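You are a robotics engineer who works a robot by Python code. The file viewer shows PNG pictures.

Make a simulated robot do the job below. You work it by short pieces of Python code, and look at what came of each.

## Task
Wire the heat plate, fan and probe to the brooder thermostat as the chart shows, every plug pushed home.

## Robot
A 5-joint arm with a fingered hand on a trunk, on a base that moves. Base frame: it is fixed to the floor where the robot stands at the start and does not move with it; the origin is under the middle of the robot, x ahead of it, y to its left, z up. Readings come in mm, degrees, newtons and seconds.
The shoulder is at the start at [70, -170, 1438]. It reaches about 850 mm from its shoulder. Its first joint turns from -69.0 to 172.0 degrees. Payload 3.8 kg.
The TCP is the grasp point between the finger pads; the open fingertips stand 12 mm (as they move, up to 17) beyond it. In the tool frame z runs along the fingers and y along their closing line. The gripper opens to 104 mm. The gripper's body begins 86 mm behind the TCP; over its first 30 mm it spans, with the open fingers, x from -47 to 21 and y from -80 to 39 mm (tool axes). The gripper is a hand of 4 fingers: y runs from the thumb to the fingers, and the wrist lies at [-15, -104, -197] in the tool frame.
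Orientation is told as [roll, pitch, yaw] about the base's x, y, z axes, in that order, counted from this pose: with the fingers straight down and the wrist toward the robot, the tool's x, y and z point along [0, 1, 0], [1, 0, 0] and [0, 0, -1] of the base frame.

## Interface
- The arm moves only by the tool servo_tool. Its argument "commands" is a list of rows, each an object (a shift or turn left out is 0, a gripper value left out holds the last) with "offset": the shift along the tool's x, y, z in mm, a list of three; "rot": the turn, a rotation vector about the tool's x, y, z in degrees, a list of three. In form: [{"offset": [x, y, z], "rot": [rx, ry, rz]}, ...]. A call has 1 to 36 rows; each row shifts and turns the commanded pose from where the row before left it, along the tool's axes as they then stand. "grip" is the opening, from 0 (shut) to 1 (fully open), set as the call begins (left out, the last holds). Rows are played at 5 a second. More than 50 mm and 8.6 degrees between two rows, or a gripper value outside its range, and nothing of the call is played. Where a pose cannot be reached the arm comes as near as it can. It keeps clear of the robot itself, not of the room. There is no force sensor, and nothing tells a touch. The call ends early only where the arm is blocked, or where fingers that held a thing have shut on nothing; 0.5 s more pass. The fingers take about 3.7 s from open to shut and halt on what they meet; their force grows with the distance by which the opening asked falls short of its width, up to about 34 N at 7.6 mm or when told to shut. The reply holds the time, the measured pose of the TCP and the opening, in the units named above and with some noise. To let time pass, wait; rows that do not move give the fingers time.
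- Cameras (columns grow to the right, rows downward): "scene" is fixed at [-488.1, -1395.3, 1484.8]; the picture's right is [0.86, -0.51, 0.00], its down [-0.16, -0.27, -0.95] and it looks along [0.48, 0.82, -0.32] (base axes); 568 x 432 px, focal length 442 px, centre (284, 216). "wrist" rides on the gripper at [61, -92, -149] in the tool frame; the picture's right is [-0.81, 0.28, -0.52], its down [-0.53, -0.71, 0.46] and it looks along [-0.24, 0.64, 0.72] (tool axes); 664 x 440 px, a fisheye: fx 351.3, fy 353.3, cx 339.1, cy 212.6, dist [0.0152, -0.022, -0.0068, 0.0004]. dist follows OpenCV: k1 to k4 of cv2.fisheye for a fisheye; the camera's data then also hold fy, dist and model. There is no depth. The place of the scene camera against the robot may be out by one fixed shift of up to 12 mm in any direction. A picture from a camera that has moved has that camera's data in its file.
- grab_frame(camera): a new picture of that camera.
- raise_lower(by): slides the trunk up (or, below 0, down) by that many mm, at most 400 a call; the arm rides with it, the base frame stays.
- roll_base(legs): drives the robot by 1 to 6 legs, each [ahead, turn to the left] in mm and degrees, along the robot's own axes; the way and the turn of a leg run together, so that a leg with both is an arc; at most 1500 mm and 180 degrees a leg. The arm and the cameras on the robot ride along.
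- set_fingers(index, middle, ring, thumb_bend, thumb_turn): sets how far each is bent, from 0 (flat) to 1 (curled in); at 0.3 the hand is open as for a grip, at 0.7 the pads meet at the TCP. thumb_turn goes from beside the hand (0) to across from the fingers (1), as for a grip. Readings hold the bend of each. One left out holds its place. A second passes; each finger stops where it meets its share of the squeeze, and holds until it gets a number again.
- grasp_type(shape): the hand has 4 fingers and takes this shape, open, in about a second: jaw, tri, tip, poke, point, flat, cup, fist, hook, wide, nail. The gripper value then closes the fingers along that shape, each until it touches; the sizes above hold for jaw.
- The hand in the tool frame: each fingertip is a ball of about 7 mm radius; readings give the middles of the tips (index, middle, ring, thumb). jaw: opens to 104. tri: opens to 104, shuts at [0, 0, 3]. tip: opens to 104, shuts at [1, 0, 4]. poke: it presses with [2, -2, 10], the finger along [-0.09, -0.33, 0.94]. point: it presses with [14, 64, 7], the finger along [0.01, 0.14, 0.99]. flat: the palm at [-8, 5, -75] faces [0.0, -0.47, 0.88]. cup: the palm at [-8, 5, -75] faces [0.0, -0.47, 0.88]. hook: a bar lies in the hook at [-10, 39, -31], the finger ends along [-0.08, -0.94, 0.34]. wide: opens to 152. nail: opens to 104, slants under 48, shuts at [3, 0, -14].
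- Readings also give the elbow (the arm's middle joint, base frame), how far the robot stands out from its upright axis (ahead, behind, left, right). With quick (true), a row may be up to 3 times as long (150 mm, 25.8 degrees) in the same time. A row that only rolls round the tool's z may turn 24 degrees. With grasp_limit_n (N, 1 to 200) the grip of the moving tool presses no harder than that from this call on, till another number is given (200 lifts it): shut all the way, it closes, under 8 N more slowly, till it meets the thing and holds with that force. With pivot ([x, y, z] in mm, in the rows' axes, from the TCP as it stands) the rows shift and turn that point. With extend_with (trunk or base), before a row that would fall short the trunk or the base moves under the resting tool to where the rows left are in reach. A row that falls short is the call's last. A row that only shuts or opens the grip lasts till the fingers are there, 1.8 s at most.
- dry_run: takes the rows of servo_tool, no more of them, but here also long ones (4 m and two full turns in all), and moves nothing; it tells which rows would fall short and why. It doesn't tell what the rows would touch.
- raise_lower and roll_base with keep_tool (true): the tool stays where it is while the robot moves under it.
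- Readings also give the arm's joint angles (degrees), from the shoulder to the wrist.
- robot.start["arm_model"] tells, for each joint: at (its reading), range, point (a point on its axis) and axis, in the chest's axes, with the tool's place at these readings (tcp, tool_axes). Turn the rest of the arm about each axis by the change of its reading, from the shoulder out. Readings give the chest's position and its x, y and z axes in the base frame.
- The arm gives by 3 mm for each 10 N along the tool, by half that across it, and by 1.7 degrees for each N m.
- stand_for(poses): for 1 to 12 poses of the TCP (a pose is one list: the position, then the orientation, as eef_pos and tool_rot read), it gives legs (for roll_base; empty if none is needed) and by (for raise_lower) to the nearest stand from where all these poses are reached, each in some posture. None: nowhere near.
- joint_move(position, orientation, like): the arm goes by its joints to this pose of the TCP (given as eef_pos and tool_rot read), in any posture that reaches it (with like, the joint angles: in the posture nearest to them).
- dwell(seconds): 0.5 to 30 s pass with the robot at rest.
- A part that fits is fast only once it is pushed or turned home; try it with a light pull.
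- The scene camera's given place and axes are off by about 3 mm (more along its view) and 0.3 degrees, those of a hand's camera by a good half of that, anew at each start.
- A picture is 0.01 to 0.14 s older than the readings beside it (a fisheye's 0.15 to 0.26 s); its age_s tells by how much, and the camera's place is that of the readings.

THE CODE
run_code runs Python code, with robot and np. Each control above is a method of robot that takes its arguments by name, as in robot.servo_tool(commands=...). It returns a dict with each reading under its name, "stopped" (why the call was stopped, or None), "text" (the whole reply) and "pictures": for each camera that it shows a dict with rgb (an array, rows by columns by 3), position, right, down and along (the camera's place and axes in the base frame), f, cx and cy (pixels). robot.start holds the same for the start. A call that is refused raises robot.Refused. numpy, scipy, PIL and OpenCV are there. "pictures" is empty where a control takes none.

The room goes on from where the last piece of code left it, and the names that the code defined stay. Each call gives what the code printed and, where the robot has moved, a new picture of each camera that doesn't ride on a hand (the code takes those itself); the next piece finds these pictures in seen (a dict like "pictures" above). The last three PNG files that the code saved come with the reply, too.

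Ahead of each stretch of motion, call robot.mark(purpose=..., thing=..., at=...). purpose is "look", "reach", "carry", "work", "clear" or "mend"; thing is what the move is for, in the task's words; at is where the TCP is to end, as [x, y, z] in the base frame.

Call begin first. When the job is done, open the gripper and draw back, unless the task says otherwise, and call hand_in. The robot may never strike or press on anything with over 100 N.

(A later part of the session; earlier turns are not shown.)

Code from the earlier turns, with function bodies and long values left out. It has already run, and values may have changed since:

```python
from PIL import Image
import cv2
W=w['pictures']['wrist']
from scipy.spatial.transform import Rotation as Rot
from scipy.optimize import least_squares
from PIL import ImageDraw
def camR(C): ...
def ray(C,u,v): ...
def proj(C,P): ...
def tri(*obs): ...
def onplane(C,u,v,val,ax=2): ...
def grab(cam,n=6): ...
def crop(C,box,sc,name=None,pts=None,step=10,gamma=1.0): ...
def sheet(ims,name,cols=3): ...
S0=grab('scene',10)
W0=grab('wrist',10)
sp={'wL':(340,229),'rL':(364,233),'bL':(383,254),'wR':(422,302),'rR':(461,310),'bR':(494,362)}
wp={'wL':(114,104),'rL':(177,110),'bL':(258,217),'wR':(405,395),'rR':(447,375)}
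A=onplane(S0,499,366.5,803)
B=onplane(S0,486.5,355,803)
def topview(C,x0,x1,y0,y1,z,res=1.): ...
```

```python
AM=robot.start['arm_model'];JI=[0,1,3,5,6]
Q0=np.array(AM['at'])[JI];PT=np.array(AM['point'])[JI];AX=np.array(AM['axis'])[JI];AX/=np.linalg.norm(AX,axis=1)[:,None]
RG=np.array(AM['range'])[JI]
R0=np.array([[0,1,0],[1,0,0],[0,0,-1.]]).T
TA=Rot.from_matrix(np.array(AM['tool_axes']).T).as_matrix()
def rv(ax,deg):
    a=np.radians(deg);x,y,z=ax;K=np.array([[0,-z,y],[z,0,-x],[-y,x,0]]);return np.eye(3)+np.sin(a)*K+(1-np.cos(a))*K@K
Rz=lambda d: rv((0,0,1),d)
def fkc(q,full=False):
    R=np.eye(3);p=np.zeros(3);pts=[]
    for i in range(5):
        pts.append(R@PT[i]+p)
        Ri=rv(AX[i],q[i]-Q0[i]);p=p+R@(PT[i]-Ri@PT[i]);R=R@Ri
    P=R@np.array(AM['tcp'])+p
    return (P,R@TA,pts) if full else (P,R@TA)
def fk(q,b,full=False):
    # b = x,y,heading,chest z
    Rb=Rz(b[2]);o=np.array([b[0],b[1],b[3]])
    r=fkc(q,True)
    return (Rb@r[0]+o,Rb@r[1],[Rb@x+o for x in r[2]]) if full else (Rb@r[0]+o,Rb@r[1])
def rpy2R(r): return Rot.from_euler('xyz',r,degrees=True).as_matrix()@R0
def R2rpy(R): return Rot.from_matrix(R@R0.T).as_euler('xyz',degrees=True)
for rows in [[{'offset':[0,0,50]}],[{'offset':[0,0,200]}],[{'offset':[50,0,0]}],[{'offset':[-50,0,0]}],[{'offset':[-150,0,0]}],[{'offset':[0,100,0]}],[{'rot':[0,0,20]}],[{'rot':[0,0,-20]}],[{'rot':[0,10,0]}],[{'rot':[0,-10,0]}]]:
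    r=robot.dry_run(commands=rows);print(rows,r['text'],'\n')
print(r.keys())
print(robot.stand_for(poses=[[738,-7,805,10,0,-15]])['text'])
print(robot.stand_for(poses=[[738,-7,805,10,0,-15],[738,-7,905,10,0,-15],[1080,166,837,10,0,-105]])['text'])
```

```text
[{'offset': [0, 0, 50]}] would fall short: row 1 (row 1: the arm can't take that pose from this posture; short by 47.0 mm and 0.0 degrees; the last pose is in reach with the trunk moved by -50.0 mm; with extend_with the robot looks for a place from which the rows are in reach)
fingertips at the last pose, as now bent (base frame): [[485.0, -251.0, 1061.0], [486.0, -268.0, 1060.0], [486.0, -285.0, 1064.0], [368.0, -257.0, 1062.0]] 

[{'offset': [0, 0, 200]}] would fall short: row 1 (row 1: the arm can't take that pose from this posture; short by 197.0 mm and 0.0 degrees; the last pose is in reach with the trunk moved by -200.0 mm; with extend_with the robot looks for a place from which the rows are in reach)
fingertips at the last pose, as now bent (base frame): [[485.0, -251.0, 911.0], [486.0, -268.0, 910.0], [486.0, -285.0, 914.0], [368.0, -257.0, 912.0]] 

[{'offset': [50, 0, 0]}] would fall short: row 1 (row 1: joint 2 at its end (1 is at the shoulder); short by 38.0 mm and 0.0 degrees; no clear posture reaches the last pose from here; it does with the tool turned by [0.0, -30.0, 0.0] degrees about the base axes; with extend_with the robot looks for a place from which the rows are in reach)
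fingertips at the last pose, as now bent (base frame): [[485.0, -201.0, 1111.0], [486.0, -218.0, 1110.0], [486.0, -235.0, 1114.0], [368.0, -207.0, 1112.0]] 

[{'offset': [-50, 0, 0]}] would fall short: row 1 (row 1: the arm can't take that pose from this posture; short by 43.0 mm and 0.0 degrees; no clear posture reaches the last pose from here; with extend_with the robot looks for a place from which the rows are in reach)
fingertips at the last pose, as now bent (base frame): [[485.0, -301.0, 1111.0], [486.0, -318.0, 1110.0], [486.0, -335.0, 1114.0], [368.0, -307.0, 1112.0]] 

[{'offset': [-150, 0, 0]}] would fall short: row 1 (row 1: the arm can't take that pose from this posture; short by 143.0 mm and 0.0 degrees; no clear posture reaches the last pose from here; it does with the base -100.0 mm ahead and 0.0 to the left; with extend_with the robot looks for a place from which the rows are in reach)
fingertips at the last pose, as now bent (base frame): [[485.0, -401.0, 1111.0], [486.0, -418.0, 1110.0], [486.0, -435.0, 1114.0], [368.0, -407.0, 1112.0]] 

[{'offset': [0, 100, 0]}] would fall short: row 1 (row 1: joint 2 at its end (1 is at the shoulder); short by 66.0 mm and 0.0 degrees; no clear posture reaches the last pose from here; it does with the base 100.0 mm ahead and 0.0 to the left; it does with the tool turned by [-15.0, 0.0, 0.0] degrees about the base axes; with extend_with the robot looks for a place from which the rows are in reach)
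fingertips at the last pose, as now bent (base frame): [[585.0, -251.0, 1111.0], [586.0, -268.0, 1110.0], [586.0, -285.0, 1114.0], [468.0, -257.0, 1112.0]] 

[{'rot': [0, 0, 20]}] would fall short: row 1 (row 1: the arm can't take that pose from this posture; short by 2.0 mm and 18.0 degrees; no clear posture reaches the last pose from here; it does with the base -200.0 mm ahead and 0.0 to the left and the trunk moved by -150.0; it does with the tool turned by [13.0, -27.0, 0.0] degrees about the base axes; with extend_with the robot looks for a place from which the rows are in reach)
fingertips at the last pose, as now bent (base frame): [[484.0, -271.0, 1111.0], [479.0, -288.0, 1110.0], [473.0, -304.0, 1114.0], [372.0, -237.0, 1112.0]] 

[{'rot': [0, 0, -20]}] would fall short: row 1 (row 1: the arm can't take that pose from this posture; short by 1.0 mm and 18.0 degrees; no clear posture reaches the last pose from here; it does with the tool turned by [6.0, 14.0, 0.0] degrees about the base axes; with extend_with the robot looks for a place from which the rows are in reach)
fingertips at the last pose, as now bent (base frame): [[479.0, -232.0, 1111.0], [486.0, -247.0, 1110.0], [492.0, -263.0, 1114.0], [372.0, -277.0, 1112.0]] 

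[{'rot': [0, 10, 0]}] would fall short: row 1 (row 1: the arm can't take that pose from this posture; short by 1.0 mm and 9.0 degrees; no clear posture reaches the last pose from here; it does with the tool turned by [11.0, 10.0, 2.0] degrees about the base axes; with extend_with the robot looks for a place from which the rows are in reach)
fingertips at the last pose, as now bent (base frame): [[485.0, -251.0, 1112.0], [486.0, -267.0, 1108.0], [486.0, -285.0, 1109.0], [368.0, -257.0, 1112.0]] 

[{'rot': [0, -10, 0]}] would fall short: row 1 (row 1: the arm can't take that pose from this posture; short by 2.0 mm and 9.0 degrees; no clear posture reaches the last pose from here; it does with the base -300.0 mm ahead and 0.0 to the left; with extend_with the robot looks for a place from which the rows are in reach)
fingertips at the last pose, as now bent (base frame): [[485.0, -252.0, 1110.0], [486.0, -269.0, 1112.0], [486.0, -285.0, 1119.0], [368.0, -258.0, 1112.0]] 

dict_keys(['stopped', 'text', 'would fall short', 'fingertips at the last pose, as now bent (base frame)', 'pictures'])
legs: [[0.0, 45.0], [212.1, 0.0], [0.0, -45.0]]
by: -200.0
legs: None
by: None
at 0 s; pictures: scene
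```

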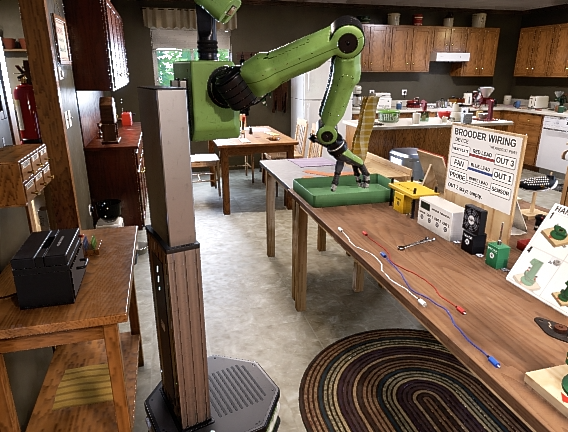

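```python
def rows_from(poses,P,R):
    rows=[]
    for P2,R2 in poses:
        rows.append({'offset':[float(x) for x in R.T@(P2-P)],'rot':[float(x) for x in Rot.from_matrix(R.T@R2).as_rotvec(degrees=True)]});P,R=P2,R2
    return rows
b0=np.array([0.2,-1.1,-0.1,1437.8])
for qt in [[-20,100,100,-30,120],[30,60,70,-10,60],[40,20,60,0,0],[60,90,50,40,-100]]:
    ps=[fk(Q0+(np.array(qt)-Q0)*s,b0) for s in np.linspace(0,1,31)]
    r=robot.dry_run(commands=rows_from(ps[1:],*ps[0]));print(qt,ps[-1][0],R2rpy(ps[-1][1]),r['text'])
for q in [[0,0,0,0,0],[0,0,90,0,0],[90,0,0,0,0],[0,90,0,0,0],[0,90,90,0,0]]:
    P,R,pts=fkc(q,True);print(q,P,'x',R[:,0],'y',R[:,1],'z',R[:,2],'elb',pts[2],'wr',pts[3])
P,R,pts=fkc(Q0,True);WT=R.T@(pts[3]-P);AT=R.T@AX[4];print(WT,AT,R.T@(pts[4]-P))
try:
    import matplotlib;print(matplotlib.__version__)
except Exception as e: print(e)
import time,os; print(os.cpu_count())
```

```text
[-20, 100, 100, -30, 120] [ 582.66 -535.9  1294.61] [ 16.42 -36.03 -34.09] every row is in reach
fingertips at the last pose, as now bent (base frame): [[627.0, -555.0, 1327.0], [621.0, -571.0, 1323.0], [612.0, -586.0, 1322.0], [545.0, -508.0, 1258.0]]
[30, 60, 70, -10, 60] [ 641.   -653.46 1396.23] [ 22.27 -63.98 -44.48] every row is in reach
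fingertips at the last pose, as now bent (base frame): [[665.0, -665.0, 1448.0], [659.0, -681.0, 1446.0], [649.0, -695.0, 1444.0], [625.0, -634.0, 1342.0]]
[40, 20, 60, 0, 0] [ 796.12 -379.18 1246.57] [-32.5  -60.81  15.82] every row is in reach
fingertips at the last pose, as now bent (base frame): [[828.0, -365.0, 1294.0], [825.0, -381.0, 1299.0], [818.0, -396.0, 1305.0], [771.0, -386.0, 1194.0]]
[60, 90, 50, 40, -100] [ 260.58 -723.89 1844.86] [174.97  -7.36  -8.13] would fall short: row 17, 20, 26, 28, 30 (row 17: the arm can't take that pose from this posture; short by 10.0 mm and 2.0 degrees; another posture of the arm reaches the last pose; with extend_with the robot looks for a place from which the rows are in reach)
fingertips at the last pose, as now bent (base frame): [[318.0, -736.0, 1856.0], [321.0, -720.0, 1855.0], [324.0, -703.0, 1850.0], [204.0, -714.0, 1839.0]]
[0, 0, 0, 0, 0] [  34.79 -154.4  -843.27] x [ 0.  1. -0.] y [ 0.8 -0.  -0.6] z [-0.6 -0.  -0.8] elb [  99.63 -169.44 -339.41] wr [  70.07 -169.5  -622.86]
[0, 0, 90, 0, 0] [ 603.48 -154.32 -404.25] x [-0.  1. -0.] y [0.6 0.  0.8] z [ 0.8 -0.  -0.6] elb [  99.63 -169.44 -339.41] wr [ 383.08 -169.46 -368.97]
[90, 0, 0, 0, 0] [ 913.28 -154.23  -35.  ] x [-0.  1. -0.] y [0.6 0.  0.8] z [ 0.8  0.  -0.6] elb [ 409.42 -169.36   29.84] wr [ 692.87 -169.38    0.28]
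[0, 90, 0, 0, 0] [   34.69 -1012.67   -14.8 ] x [ 0. -0. -1.] y [ 0.8 -0.6  0. ] z [-0.6 -0.8 -0. ] elb [  99.59 -508.82    0.24] wr [  69.99 -792.27    0.31]
[0, 90, 90, 0, 0] [ 603.44 -573.72  -14.85] x [-0. -0. -1.] y [ 0.6  0.8 -0. ] z [ 0.8 -0.6  0. ] elb [  99.59 -508.82    0.24] wr [ 383.03 -538.41    0.28]
[ -14.96 -104.44 -197.27] [-0.   0.6  0.8] [ -15.05  -71.33 -153.28]
No module named 'matplotlib'
2
at 0 s; pictures: scene
```

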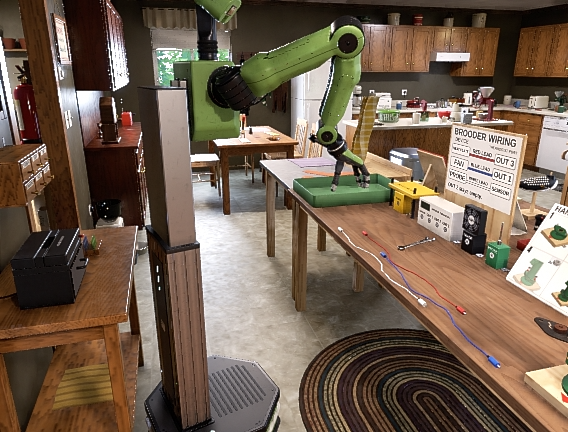

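```python
NA=-15.3
RN=Rz(NA);nv=RN[:,0];tv=RN[:,1];UP=np.array([0,0,1.])
nt=lambda P: RN.T@np.array(P,float)
xy=lambda n,t,z=0: RN@np.array([n,t,z],float)
def Rplug(az,phi,rho):
    # plug axis (azimuth az) is (cos phi,0,sin phi) in tool; rho rolls the fingers' side down
    Rb=np.array([[1,0,0],[0,-1,0],[0,0,-1.]])
    return Rz(az)@Rb@rv((1,0,0),rho)@rv((0,1,0),phi)
SH=np.array([69.9,-169.3,0.1])
def surf(a,marg=3):
    # wrist positions (rel. shoulder) for hand axis a (chest frame)
    out=[]
    for q1 in np.arange(-66+marg,120,1.):
        f=np.array([np.cos(np.radians(q1)),0,np.sin(np.radians(q1))]);d0=np.array([f[2],0,-f[0]])
        for sg in (1,-1):
            q2=np.degrees(np.arctan2(-a[1]*sg,a@d0*sg))
            if not(-23+marg<q2<147-marg): continue
            d=d0*np.cos(np.radians(q2))+np.array([0,-1,0])*np.sin(np.radians(q2))
            th=np.degrees(np.arctan2(a@f,a@d))
            for q4 in np.arange(15,141,3.):
                q6=(th-q4+180)%360-180
                if abs(q6)>115-marg: continue
                w=f*(29.6+285*np.sin(np.radians(q4-5.95)))+d*(339.4+285*np.cos(np.radians(q4-5.95)))
                out.append([*w,q1,q2,q4,q6])
    return np.array(out).reshape(-1,7)
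def roll7(q,R):
    _,Rq=fkc([*q,0]);return np.degrees(Rot.from_matrix(Rq.T@R).as_rotvec()@AT)
ims=[]
for h in [-30,0,30,60,90,120]:
    for name,az,rhos in [('L',90,[-4,0,4]),('R',-90,[-4,0,4]),('ins',0,range(-10,46,4))]:
        im=Image.new('RGB',(330,250),'white');d=ImageDraw.Draw(im);f=lambda n,t:(165-t/6,200-n/6)
        for g in range(-1000,1201,200): d.line([*f(g,-1000),*f(g,1000)],fill=(200,200,200) if g else 0);d.line([*f(-300,g),*f(1200,g)],fill=(200,200,200) if g else 0)
        for rho in rhos:
            R=Rplug(az-h,10,rho);o=surf(R@AT);cache={}
            for r in o:
                P=SH+r[:3]-R@WT
                if not(-680<P[2]<-50): continue
                k=(r[3],r[4])
                if k not in cache: cache[k]=roll7(r[3:7],R)
                if abs(cache[k])>169: continue
                p=Rz(h)@P;X,Y=f(p[0],p[1]);c=int(255*(-P[2]-50)/630)
                d.ellipse([X-1,Y-1,X+1,Y+1],fill=(c,160 if r[3]<-20 and r[4]>60 else 0,255-c))
        d.text((3,3),f'h={h} {name}',fill=0);ims.append(im)
sheet(ims,'a.png',3)
```

```text
at 0 s; pictures: a.png
```

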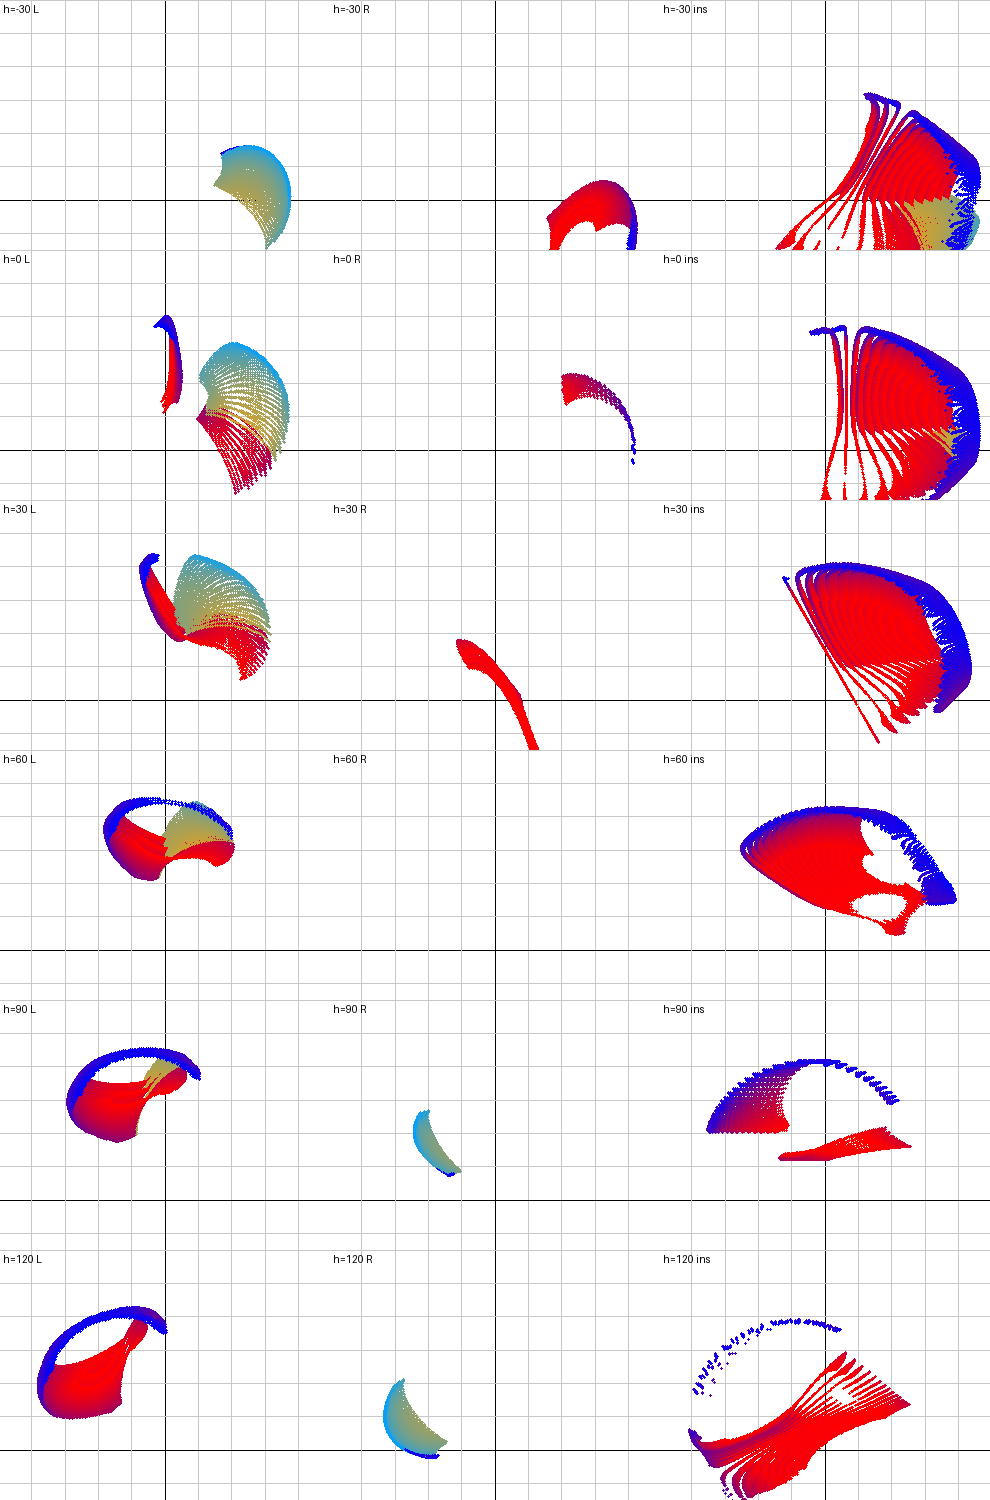

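```python
ZT=794.
def leg(b,s,th):
    h=np.radians(b[2]);a=np.radians(th);c=s*np.sinc(a/2/np.pi)
    return np.array([b[0]+c*np.cos(h+a/2),b[1]+c*np.sin(h+a/2),b[2]+th,b[3]])
def decomp(R):
    # az (rel. n), phi, rho for a level plug axis in the tool's xz plane
    phi=np.degrees(np.arctan2(R[2,0],-R[2,2]));p=R@np.array([np.cos(np.radians(phi)),0,np.sin(np.radians(phi))])
    return np.degrees(np.arctan2(p[1],p[0]))-NA,phi,np.degrees(np.arcsin(-R[2,1]))
print(decomp(Rplug(NA+30,10,20)))
hinge=lambda x: np.maximum(x,0)
wrap=lambda a:(a+180)%360-180
def taskres(q,b,T):
    kind,n,t,az=T[1:5]
    P,R,pts=fk(q,b,True);a,phi,rho=decomp(R)
    r=list((nt(P)-[n,t,ZT+(12 if kind=='g' else 45)])*1.)+[wrap(a-az)*3,(phi-10)*3]
    r+=[(rho+2)*1.5] if kind=='g' else [(rho-22)*.12+hinge(rho-30)-hinge(8-rho)]
    r+=list(hinge(RG[:,0]+[10,18,38,10,8]-q))+list(hinge(q-RG[:,1]+[10,10,10,10,8]))
    r+=[hinge(nt([b[0],b[1],0])[0]-400)*.3,hinge(b[3]-1470)*.3,hinge(1150-b[3])*.3,hinge(ZT+200-pts[2][2])*.3]
    return r
def plan(tasks,b,q,seed,nfev=60):
    rg=np.random.default_rng(seed)
    def res(x,ret=False):
        bb=np.array(b,float);qq=np.array(q,float);r=[];out=[]
        for i,T in enumerate(tasks):
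            v=x[8*i:8*i+8];b2=leg(bb,v[0]*5,v[1]);b2[3]=v[2]*5
            r+=taskres(v[3:],b2,T)+[v[0]*5/100,v[1]/20,(b2[3]-bb[3])/100]+list((v[3:]-qq)/[50,50,50,50,150])
            bb=b2;qq=v[3:];out.append((T[0],[v[0]*5,v[1]],b2,qq))
        return out if ret else np.array(r)
    x0=[]
    for i,T in enumerate(tasks):
        qi=[20,25,50,-60,-80] if T[1]=='i' else ([-20,50,90,-40,40] if T[4]>0 else [0,40,50,-90,-150])
        x0+=[50 if i==0 else rg.normal()*5,(rg.uniform(-10,40) if i==0 else rg.normal()*10),1380/5]+list(qi+rg.normal(size=5)*15)
    s=least_squares(res,x0,max_nfev=nfev)
    return s.cost,res(s.x,True)
tasks=[('rL','g',714,188,89),('heat','i',1005,451,0),('rR','g',740,-190,-103),('o3','i',1005,50,0),('bL','g',682,-52,86),('o1','i',1005,173,0)]
t0=time.time();sol=[]
for sd in range(3):
    sol.append(plan(tasks[:4],b0,Q0,sd));c,o=sol[-1];print(c,time.time()-t0)
    for nm,lg,b,q in o: print(' ',nm,np.array(lg),nt([b[0],b[1],b[3]]),round(b[2]-NA),q,np.array(decomp(fk(q,b)[1])))
```

```text
(np.float64(30.0), np.float64(10.0), np.float64(20.0))
2521.9729598157346 0.6077334880828857
  rL [446.33  20.29] [ 401.74  189.06 1275.99] 35 [-37.91  12.07 137.98 -73.85  49.44] [91.19 12.8  12.34]
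  heat [43.98 40.65] [ 425.94  224.68 1467.46] 76 [  20.31   25.7    37.54  -82.08 -199.93] [-2.04 15.52  8.  ]
  rR [-199.36  -77.65] [ 279.24  112.87 1340.24] -2 [  39.61    8.57   35.51 -110.64 -172.02] [-103.09   11.16    2.78]
  o3 [200.1   63.83] [ 443.03  208.98 1495.11] 62 [ -16.92   32.78   59.21  -74.01 -201.84] [-0.03 17.53 -5.26]
1454.7842887848806 1.5055830478668213
  rL [370.46  28.34] [ 320.04  178.84 1248.61] 44 [-34.52  30.81 138.04 -77.59  71.34] [89.78 10.62  5.82]
  heat [-75.05  30.98] [ 281.89  115.27 1146.74] 75 [  57.28   40.2    36.75 -105.88  132.94] [ 0.2  10.61 18.12]
  rR [ 17.25 -77.42] [ 294.84  124.61 1349.41] -3 [  38.13    8.68   36.24 -110.09 -173.11] [-103.53   10.79    2.44]
  o3 [180.54  65.33] [ 443.21  209.46 1495.35] 62 [ -17.02   32.78   59.1   -73.93 -201.75] [ 0.   17.54 -5.34]
190.40488805883086 2.085275411605835
  rL [321.88  31.54] [ 273.    162.54 1235.03] 47 [-31.48  37.96 135.93 -78.47  78.73] [89.35 10.26  1.54]
  heat [-3.79  8.3 ] [ 270.61  159.61 1148.56] 55 [ 61.58  23.1   38.76 -99.71 130.4 ] [ 0.02 10.31 30.  ]
  rR [ 51.19 -59.51] [ 314.85  180.5  1347.64] -4 [  37.48   12.63   36.41 -109.46 -177.59] [-103.77   11.39    2.45]
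  o3 [13.46 20.36] [ 328.16  181.83 1329.95] 16 [ 36.16  13.64  54.09 -84.49 103.71] [ 0.   10.   27.41]
at 0 s; pictures: none, as the robot has not moved
```

```python
def plan(tasks,b,q,seed,nfev=80):
    rg=np.random.default_rng(seed)
    def res(x,ret=False):
        bb=np.array(b,float);qq=np.array(q,float);r=[];out=[]
        for i,T in enumerate(tasks):
            v=x[8*i:8*i+8];b2=leg(bb,v[0]*5,v[1]);b2[3]=v[2]*5
            r+=taskres(v[3:],b2,T)+[v[0]*5/100,v[1]/20,(b2[3]-bb[3])/100]+list((v[3:]-qq)/[50,50,50,50,150])
            bb=b2;qq=v[3:];out.append((T[0],[v[0]*5,v[1]],b2,qq))
        return out if ret else np.array(r)
    x0=[];far=nt([b[0],b[1],0])[0]<100
    for i,T in enumerate(tasks):
        qi=[30,25,50,-80,100] if T[1]=='i' else ([[-20,50,90,-40,60],[30,10,60,-60,0]][rg.integers(2)] if T[4]>0 else [20,30,50,-90,150])
        x0+=[60 if (i==0 and far) else rg.normal()*5,(rg.uniform(-10,50) if (i==0 and far) else rg.normal()*10),1330/5]+list(qi+rg.normal(size=5)*10)
    s=least_squares(res,x0,max_nfev=nfev)
    return s.cost,res(s.x,True)
def showplan(sol,k=2):
    sol=sorted(sol,key=lambda s:s[0]);print([round(s[0],1) for s in sol]);last=-1
    for c,o in sol:
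        if c-last<0.5: continue
        last=c;print(c);k-=1
        for nm,lg,b,q in o: print(' ',nm,np.array(lg),nt([b[0],b[1],b[3]]),round(b[2]-NA),q,np.array(decomp(fk(q,b)[1])))
        if k==0: break
    return sol[0][1]
tasks=[('rL','g',714,188,89),('heat','i',1005,451,0),('rR','g',740,-190,-103),('o3','i',1005,50,0),('bL','g',682,-52,86),('o1','i',1005,173,0),('bR','g',700,-440,-103),('fan','i',1005,-97,0),('wL','g',626,258,90),('sens','i',1005,234,0),('wR','g',635,-330,-97),('probe','i',1005,-237,0)]
t0=time.time()
o=showplan([plan(tasks[:4],b0,Q0,sd) for sd in range(8)],3)
o=showplan([plan(tasks,b0,Q0,sd,50) for sd in range(4)],2);print(time.time()-t0)
```

```text
[np.float64(38.7), np.float64(38.7), np.float64(38.7), np.float64(38.7), np.float64(38.7), np.float64(38.7), np.float64(38.7), np.float64(38.7)]
38.72509250383002
  rL [183.43  37.72] [ 149.72   99.89 1307.52] 53 [-15.45  34.9  105.55 -63.61  74.75] [89.01 10.01 -1.92]
  heat [257.15 -10.24] [ 322.2   290.14 1305.19] 43 [ 38.24  15.48  54.74 -92.34 128.53] [ 0.   10.   28.12]
  rR [ 89.5  -53.19] [ 405.14  314.06 1335.42] -11 [  35.36   22.14   37.12 -108.95  166.53] [-102.52   10.02   -0.09]
  o3 [-11.11  13.66] [ 394.08  314.77 1330.71] 3 [ 30.76  13.36  63.42 -86.15  92.32] [ 0.   10.   25.42]
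[np.float64(136.7), np.float64(167.5), np.float64(172.3), np.float64(262.2)]
136.6896472100837
  rL [217.95  34.35] [ 181.81  113.96 1270.43] 50 [-17.4   34.19 116.85 -71.49  72.48] [89.03 10.02 -1.79]
  heat [186.21  -5.91] [ 309.7   249.19 1221.03] 44 [  45.73   15.16   58.15 -102.17  128.44] [ 0. 10. 30.]
  rR [103.24 -53.78] [ 404.98  277.86 1359.43] -10 [  32.99   18.97   37.87 -108.21  169.66] [-102.39    9.63   -0.73]
  o3 [-4.37 45.01] [ 400.82  276.95 1470.94] 35 [  8.77  30.04  50.87 -67.94 121.95] [ 0.   10.04  8.  ]
  bL [-264.9     0.74] [ 184.46  124.11 1452.06] 36 [-25.06  32.38  76.92 -19.62  65.29] [86.06 10.04 -1.57]
  o1 [77.38 -8.24] [ 250.39  164.49 1239.52] 27 [ 53.14  15.34  39.82 -88.12 110.99] [ 0.02 10.04 30.1 ]
  bR [161.25 -39.5 ] [ 407.07  185.43 1252.14] -12 [  41.31   34.15   35.38 -110.75  153.35] [-102.49   10.5     1.01]
  fan [-112.78   15.59] [ 294.97  193.94 1178.36] 3 [ 59.18  15.9   39.97 -90.56  85.76] [ 0.   10.02 27.77]
  wL [-284.67   61.92] [  71.37   40.79 1269.12] 65 [ -9.2   35.97 107.67 -77.39  81.29] [90.05 10.03 -1.51]
  sens [353.7  -42.55] [ 319.6   281.29 1380.27] 23 [ 38.25  12.46  40.23 -73.51 111.01] [ 0.   10.01 29.45]
  wR [ 82.19 -37.05] [ 400.14  287.34 1313.92] -14 [  31.19   32.33   39.56 -105.58  150.26] [-96.95  10.04  -1.81]
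  probe [-0.87  7.99] [ 399.29  287.5  1185.58] -6 [ 56.07  25.72  39.99 -82.47  68.64] [-0.   10.   17.51]
167.54232697629493
  rL [280.99  34.  ] [ 234.79  146.53 1228.87] 49 [-28.64  42.04 132.57 -78.17  82.68] [89.04 10.03 -1.63]
  heat [69.06  0.44] [ 279.71  198.97 1210.43] 50 [ 55.43  18.87  39.99 -94.38 129.67] [ 0.01 10.   30.  ]
  rR [139.34 -58.9 ] [ 404.81  244.96 1378.04] -9 [  31.04   16.51   38.21 -107.7   172.46] [-102.15    9.47   -1.58]
  o3 [-250.82   60.93] [ 181.83  158.48 1148.09] 52 [ 47.84  51.52  38.39 -95.58 103.54] [-0.07 10.01  6.47]
  bL [-428.16  -23.96] [-145.28 -112.94 1152.96] 28 [ 55.87  13.98  39.17 -55.37  26.34] [85.52  9.45 -3.14]
  o1 [458.47   3.28] [ 254.32  111.69 1206.27] 31 [ 53.43  15.18  46.06 -95.11 114.64] [ 0.03  9.97 30.61]
  bR [155.85 -43.86] [ 404.5   135.62 1303.99] -13 [  36.82   28.13   36.91 -109.03  159.1 ] [-102.67   10.3     0.14]
  fan [-129.24   22.3 ] [ 276.13  139.49 1203.84] 9 [ 56.4   17.2   39.98 -88.75  91.04] [ 0.   10.01 27.26]
  wL [-336.48   63.98] [  36.68  -71.69 1267.7 ] 73 [  4.49  35.15  90.79 -76.3   79.8 ] [90.04 10.02 -1.59]
  sens [356.61 -39.05] [ 242.88  210.81 1247.5 ] 34 [ 51.06  21.02  40.   -88.75 113.46] [ 0.   10.01 26.25]
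  wR [133.45 -46.46] [ 370.27  235.84 1345.57] -12 [  29.31   27.88   39.82 -105.25  156.31] [-96.98  10.02  -1.93]
  probe [30.08  8.32] [ 400.04  231.68 1287.56] -4 [ 45.87  22.63  39.99 -73.98  76.17] [-0.   10.   18.02]
28.050386428833008
at 0 s; pictures: none, as the robot has not moved
```

```python
ST={};LOG=[]
def upd(r,pr=True):
    ST['r']=r;ST['P']=np.array(r['eef_pos'],float);ST['R']=rpy2R(r['tool_rot']);ST['q']=np.array(r['joint angles'])[JI]
    ST['b']=np.array([*r['robot x, y, heading'],r['chest position'][2]]);LOG.append(dict(ST))
    P,R=fk(ST['q'],ST['b'])
    if pr:
        print('t',r['t'],'stop:',r['stopped'],'| nt',nt(ST['P']),'az,phi,rho',np.array(decomp(ST['R'])),'w',r['gripper_width'],'q',ST['q'],'base nt',nt([*ST['b'][:2],ST['b'][3]]),round(ST['b'][2]-NA,1),'| model err',ST['P']-P,Rot.from_matrix(ST['R']@R.T).as_rotvec(degrees=True))
    return r
upd(robot.start)
PICS={}
def snap(name,n=5):
    C=grab('wrist',n);C['P']=ST['P'].copy();C['R']=ST['R'].copy();C['tips']=np.array(ST['r']['fingertips']);C['q']=ST['q'].copy();C['b']=ST['b'].copy();PICS[name]=C;return C
W0['P']=ST['P'].copy();W0['R']=ST['R'].copy();W0['q']=ST['q'].copy();W0['b']=ST['b'].copy();W0['tips']=np.array(ST['r']['fingertips']);PICS['w0']=W0
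def full(C,name='w.png',pts=None): crop(C,(0,0,C['rgb'].shape[1],C['rgb'].shape[0]),2,name,pts=pts,step=50)
fl=lambda P:[round(float(x),1) for x in P]
robot.mark(purpose='reach',thing='red lead, plug for the heat plate',at=fl([738,-7,806]))
r=upd(robot.roll_base(legs=[[190,37]]));print(r['text'])
full(snap('w1'))
```

```text
t 0.0 stop: None | nt [ 479.47 -135.59 1113.  ] az,phi,rho [105.4   0.   -0. ] w 103.7 q [-53.  140.8 134.4 -44.4 140.8] base nt [   0.48   -1.01 1437.8 ] 15.2 | model err [-0.11  1.5  -1.43] [0.01 0.   0.2 ]
t 2.6 stop: None | nt [ 612.86  296.22 1114.  ] az,phi,rho [143.7   0.1   0.1] w 103.7 q [-53.  140.9 134.4 -44.4 141. ] base nt [ 154.39  107.55 1438.5 ] 53.6 | model err [-2.35 -2.36 -1.25] [-0.03  0.11  0.18]
t: 2.6
eef_pos: [669.3, 124.0, 1114.0]
tool_rot: [0.1, 0.1, 38.4]
gripper_width: 103.7
shape: jaw
bend: [0.3, 0.3, 0.3, 0.3, 0.97]
fingertips: [[6.1, 58.6, 2.8], [-11.1, 59.3, 4.8], [-28.9, 59.0, 0.1], [0.2, -59.3, 1.9]]
joint angles: [-53.0, 140.9, 0.0, 134.4, 0.0, -44.4, 141.0]
elbow: [646.5, -52.6, 1573.5]
trunk travel left (down, up): [-890.0, 50.0]
robot x, y, heading: [177.3, 63.0, 38.3]
stands out: [504.0, 272.0, 309.0, 460.0]
chest position: [177.2, 61.1, 1438.5]
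chest axes: [[0.7836, 0.6212, -0.0009], [-0.6212, 0.7836, 0.0], [0.0007, 0.0006, 1.0]]
at 3 s; pictures: scene, w.png
```

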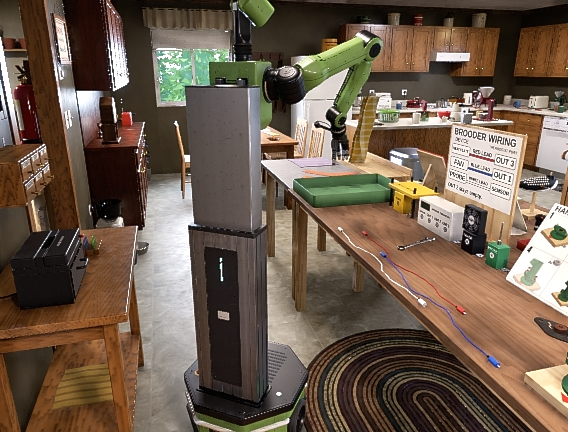

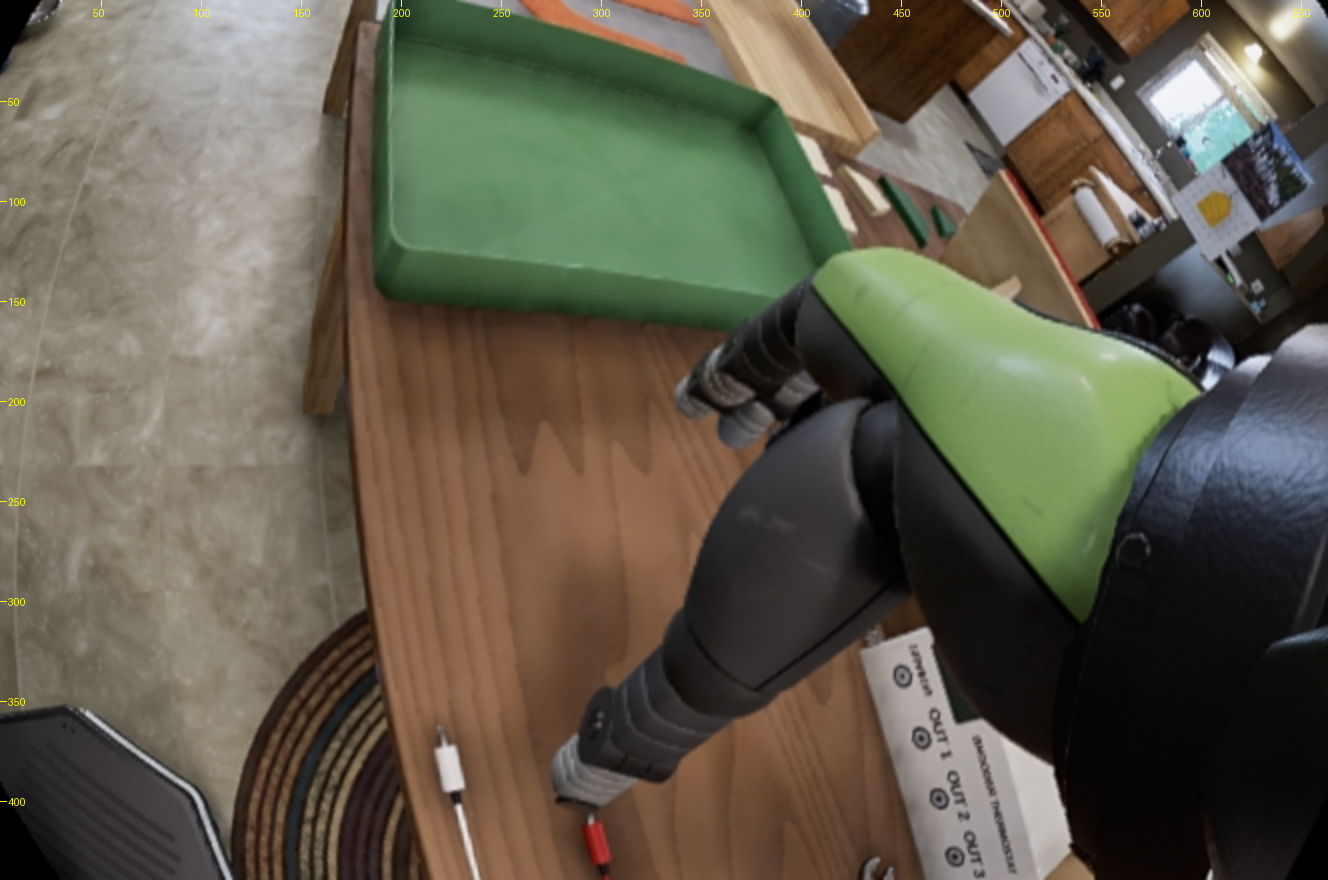

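```python
def upd(r,pr=True):
    ST['r']=r;ST['P']=np.array(r['eef_pos'],float);ST['R']=rpy2R(r['tool_rot']);ST['q']=np.array(r['joint angles'])[JI]
    ca=np.array(r['chest axes']);cp=np.array(r['chest position'])
    b=np.array([cp[0],cp[1],np.degrees(np.arctan2(ca[0,1],ca[0,0])),cp[2]])
    P,R=fk(ST['q'],b);e=ST['P']-P;b[[0,1,3]]+=e;ST['b']=b;LOG.append(dict(ST))
    if pr:
        print('t',r['t'],'stop:',r['stopped'],'| nt',nt(ST['P']),'az,phi,rho',np.array(decomp(ST['R'])),'w',r['gripper_width'],'q',ST['q'],'base',nt([*b[:2],b[3]]),round(b[2]-NA,1),'trunk',r['trunk travel left (down, up)'][1],'| err',e,Rot.from_matrix(ST['R']@R.T).as_rotvec(degrees=True))
    return r
upd(r)
def ik(P,az,phi,rho,b,q0,w=(3,3,3),free_z=False,wz=0.0):
    def res(x):
        bb=np.array(b,float)
        if free_z: bb[3]=x[5]
        Pq,R=fk(x[:5],bb);a,f,ro=decomp(R)
        return np.r_[(Pq-P)*10,wrap(a-az)*w[0],(f-phi)*w[1],(ro-rho)*w[2],hinge(RG[:,0]+2-x[:5])*20,hinge(x[:5]-RG[:,1]+2)*20,(bb[3]-b[3])*wz]
    s=least_squares(res,np.r_[q0,b[3]] if free_z else np.array(q0,float))
    return s.x
def info(q,b):
    P,R,pts=fk(q,b,True);return f"q {np.array(q)} nt {nt(P)} ori {np.array(decomp(R))} elbow {nt(pts[2]).round()}"
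x=ik(xy(714,188,ZT+13),89,10,-2,ST['b'],[-15,35,105,-63,75],free_z=True);b=ST['b'].copy();b[3]=x[5];print(x[5],info(x[:5],b))
for h in [10,20,40,60,100,150]:
    q=ik(xy(714,188,ZT+13+h),89,10,-2,b,x[:5],w=(3,1,1));print(h,info(q,b))
q=ik(xy(714,188,ZT+13+100),89,10,-2,b,x[:5],w=(3,1,1))
for s in np.linspace(0,1,8): print(info(ST['q']+(q-ST['q'])*s,b))
```

```text
t 2.6 stop: None | nt [ 612.86  296.22 1114.  ] az,phi,rho [143.7   0.1   0.1] w 103.7 q [-53.  140.9 134.4 -44.4 141. ] base [ 153.1   103.81 1437.25] 53.7 trunk 50.0 | err [-2.13 -1.37 -1.25] [-0.03  0.11  0.08]
1308.1284503380937 q [-17.56  36.48 106.6  -63.36  77.31] nt [714. 188. 807.] ori [89. 10. -2.] elbow [ 462. -103. 1039.]
10 q [-17.95  37.46 108.53 -64.9   78.03] nt [714. 188. 817.] ori [88.98  9.89 -2.56] elbow [ 465. -107. 1043.]
20 q [-18.3   38.47 110.41 -66.43  78.76] nt [714. 188. 827.] ori [88.96  9.78 -3.15] elbow [ 469. -110. 1047.]
40 q [-18.92  40.57 114.06 -69.43  80.24] nt [714. 188. 847.] ori [88.91  9.58 -4.39] elbow [ 476. -116. 1055.]
60 q [-19.41  42.75 117.54 -72.4   81.76] nt [714. 188. 867.] ori [88.87  9.38 -5.73] elbow [ 484. -121. 1063.]
100 q [-19.97  47.31 124.08 -78.31  84.73] nt [714.   188.   906.99] ori [88.77  8.97 -8.67] elbow [ 502. -129. 1082.]
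150 q [-19.08  52.49 131.4  -86.53  86.9 ] nt [713.99 188.01 956.99] ori [ 88.61   7.88 -12.79] elbow [ 525. -131. 1103.]
q [-53.  140.9 134.4 -44.4 141. ] nt [612.86 296.22 984.88] ori [143.62   0.05  -0.  ] elbow [ 639.  117. 1443.]
q [-48.28 127.53 132.93 -49.24 132.96] nt [ 665.51  288.26 1005.43] ori [136.41   0.27  -8.79] elbow [ 651.   41. 1424.]
q [-43.56 114.16 131.45 -54.09 124.92] nt [ 709.62  267.71 1017.89] ori [128.1    1.04 -15.58] elbow [ 650.  -29. 1389.]
q [-38.84 100.79 129.98 -58.93 116.88] nt [ 741.63  239.68 1018.58] ori [118.93   2.51 -19.88] elbow [ 637.  -87. 1339.]
q [-34.12  87.42 128.5  -63.78 108.84] nt [ 758.97  210.87 1005.75] ori [109.5    4.45 -21.31] elbow [ 614. -128. 1279.]
q [-29.41  74.05 127.03 -68.62 100.8 ] nt [760.17 188.53 980.18] ori [100.75   6.39 -19.76] elbow [ 582. -149. 1212.]
q [-24.69  60.68 125.56 -73.47  92.76] nt [744.93 179.3  945.32] ori [ 93.61   7.91 -15.4 ] elbow [ 544. -150. 1145.]
q [-19.97  47.31 124.08 -78.31  84.73] nt [714.   188.   906.99] ori [88.77  8.97 -8.67] elbow [ 502. -129. 1082.]
at 3 s; pictures: none, as the robot has not moved
```

```python
def resample(qs,b,vmax=40,wmax=7.5,ease=True):
    qs=np.array(qs);ps=[fk(q,b) for q in qs]
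    ds=[max(np.linalg.norm(ps[i+1][0]-ps[i][0])/vmax,np.degrees(Rot.from_matrix(ps[i][1].T@ps[i+1][1]).magnitude())/wmax,np.abs(qs[i+1]-qs[i]).max()/10,1e-6) for i in range(len(qs)-1)]
    s=np.r_[0,np.cumsum(ds)];n=max(1,int(np.ceil(s[-1])))
    if ease and s[-1]>1.5:
        n=max(3,int(np.ceil(s[-1]+1.0)));w=np.ones(n);w[0]=w[-1]=.5
    else: w=np.ones(n)
    u=np.cumsum(w)/w.sum()*s[-1]
    return np.array([[np.interp(x,s,qs[:,j]) for j in range(5)] for x in u])
def jline(*qs):
    qs=np.array(qs,float)
    if len(qs)==2: return qs[0]+(qs[1]-qs[0])*np.linspace(0,1,40)[:,None]
    from scipy.interpolate import PchipInterpolator
    s=np.r_[0,np.cumsum(np.linalg.norm(np.diff(qs,axis=0),axis=1)**.7)]
    return PchipInterpolator(s,qs)(np.linspace(0,s[-1],120))
def play(qs,vmax=40,wmax=7.5,dry=False,ease=True,**kw):
    b=ST['b'];qq=resample(qs,b,vmax,wmax,ease)
    rows=rows_from([fk(q,b) for q in qq],*fk(qs[0],b))
    d=robot.dry_run(commands=rows)
    if dry or 'every row is in reach' not in d['text']:
        print(len(rows),'rows DRY:',d['text']);return None
    r=upd(robot.servo_tool(commands=rows,**kw));print('  rows',len(rows),'miss nt',nt(ST['P']-fk(qq[-1],b)[0]));return r
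robot.mark(purpose='reach',thing='red lead, plug for the heat plate',at=fl([738,-7,806]))
r=upd(robot.raise_lower(by=-129));snap('w2')
q=ik(xy(714,188,ZT+13+90),89,10,-2,ST['b'],x[:5],w=(3,1,1))
r=play(jline(ST['q'],q),grip=0.42);print(r['text'])
full(snap('w3'))
```

```text
t 4.7 stop: None | nt [613.02 297.5  985.4 ] az,phi,rho [143.7   0.1  -0. ] w 103.7 q [-53.  141.  134.5 -44.4 141. ] base [ 154.15  105.15 1308.62] 53.7 trunk 179.0 | err [ 0.73 -0.35 -0.48] [ 0.09 -0.03 -0.04]
t 7.3 stop: None | nt [712.82 187.75 896.3 ] az,phi,rho [88.6  9.  -7.8] w 43.1 q [-20.3  46.3 122.7 -76.9  84.5] base [ 153.52  105.1  1308.23] 53.7 trunk 179.0 | err [-0.09 -0.13 -0.87] [-0.11 -0.03 -0.01]
  rows 11 miss nt [-1.17 -0.25 -0.7 ]
t: 7.3
eef_pos: [737.1, -7.0, 896.3]
tool_rot: [9.0, -7.8, -16.7]
gripper_width: 43.1
shape: jaw
bend: [0.53, 0.53, 0.53, 0.54, 1.0]
fingertips: [[5.3, 28.9, 4.7], [-10.6, 29.6, 4.5], [-27.4, 30.4, 0.3], [-0.4, -29.2, 2.9]]
joint angles: [-20.3, 46.3, 0.0, 122.7, 0.0, -76.9, 84.5]
elbow: [448.3, -250.9, 1079.4]
joints allow a turn about the tool's z of: [0.0, 0.0]
trunk travel left (down, up): [-761.0, 179.0]
robot x, y, heading: [177.3, 63.0, 38.3]
stands out: [435.0, 272.0, 309.0, 493.0]
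chest position: [175.9, 61.0, 1309.1]
chest axes: [[0.7835, 0.6214, -0.0001], [-0.6214, 0.7835, 0.0], [0.0001, 0.0001, 1.0]]
at 7 s; pictures: scene, w.png
```

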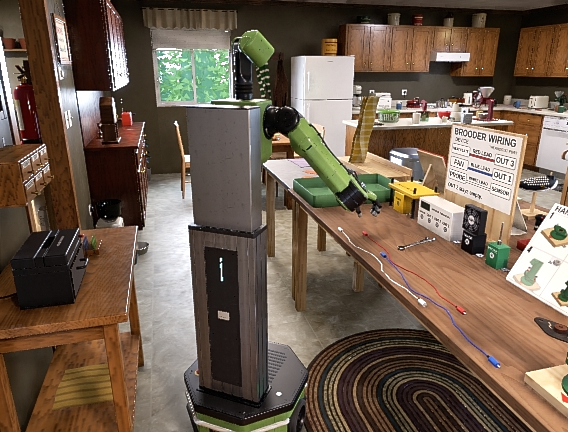

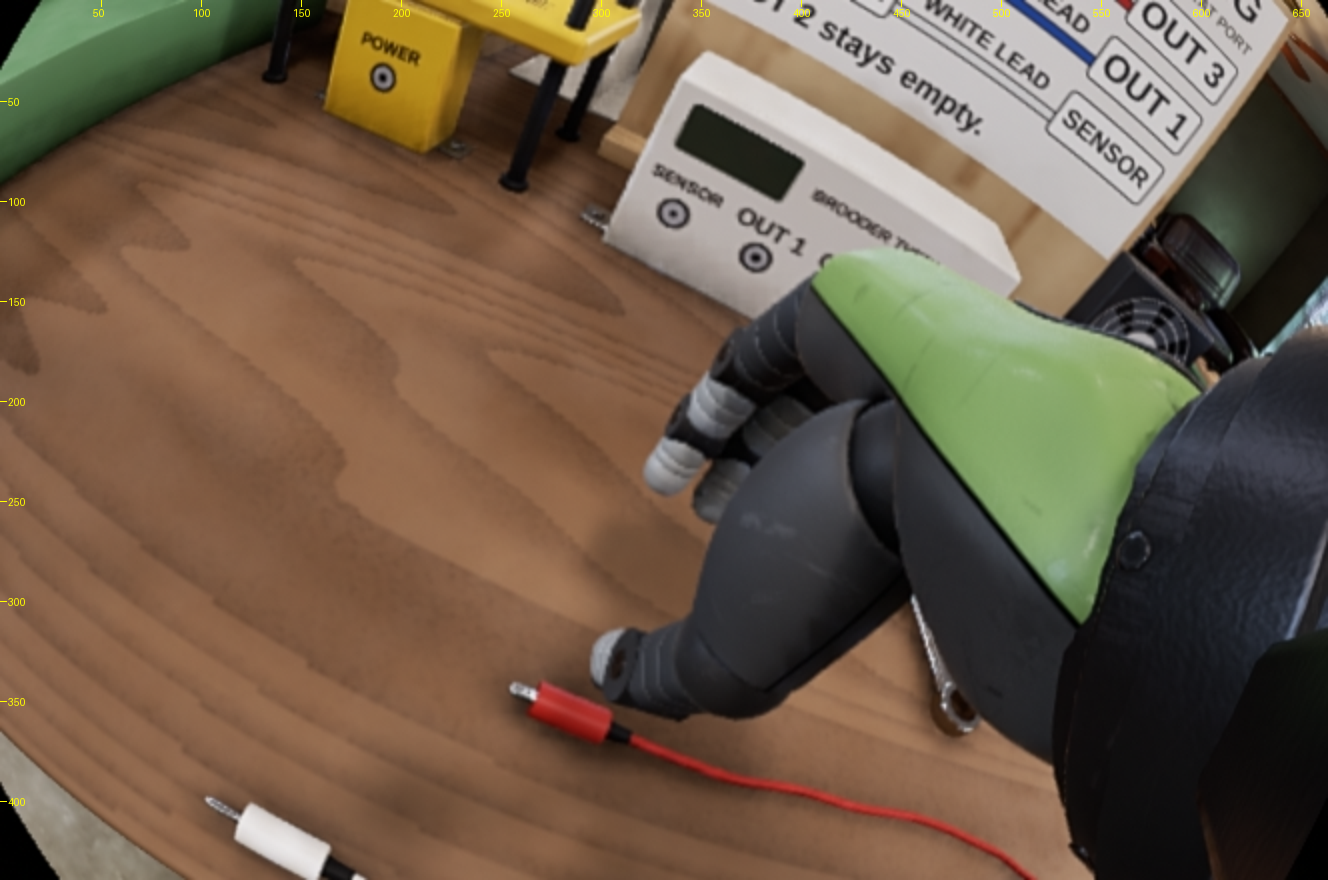

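```python
C=PICS['w3']
sheet([crop(C,(248,330,328,385),9,step=5),crop(C,(98,388,178,440),9,step=5),crop(C,(150,0,250,85),7,step=10),crop(C,(290,70,400,160),6.5,step=10)],'a.png',2)
full(PICS['w2'],'b.png')
C=PICS['w1']
sheet([crop(C,(205,358,245,408),12,step=5),crop(C,(278,395,318,440),12,step=5),crop(C,(420,310,500,440),6,step=10)],'c.png',3)
for k,C in PICS.items(): print(k,C['R'].T@(C['position']-C['P']),(C['R'].T@camR(C)).T.ravel()*100)
```

```text
w0 [  60.76  -91.49 -149.4 ] [-81.11  27.41 -51.68 -53.13 -71.48  45.47 -24.47  64.33  72.54]
w1 [  60.78  -90.62 -149.44] [-80.92  27.47 -51.93 -53.38 -71.31  45.45 -24.55  64.49  72.37]
w2 [  61.61  -91.73 -148.49] [-80.89  27.59 -51.92 -53.41 -71.39  45.29 -24.56  64.36  72.48]
w3 [  60.49  -91.02 -149.18] [-81.18  27.62 -51.44 -53.23 -71.25  45.72 -24.01  64.49  72.55]
at 7 s; pictures: a.png, b.png, c.png
```

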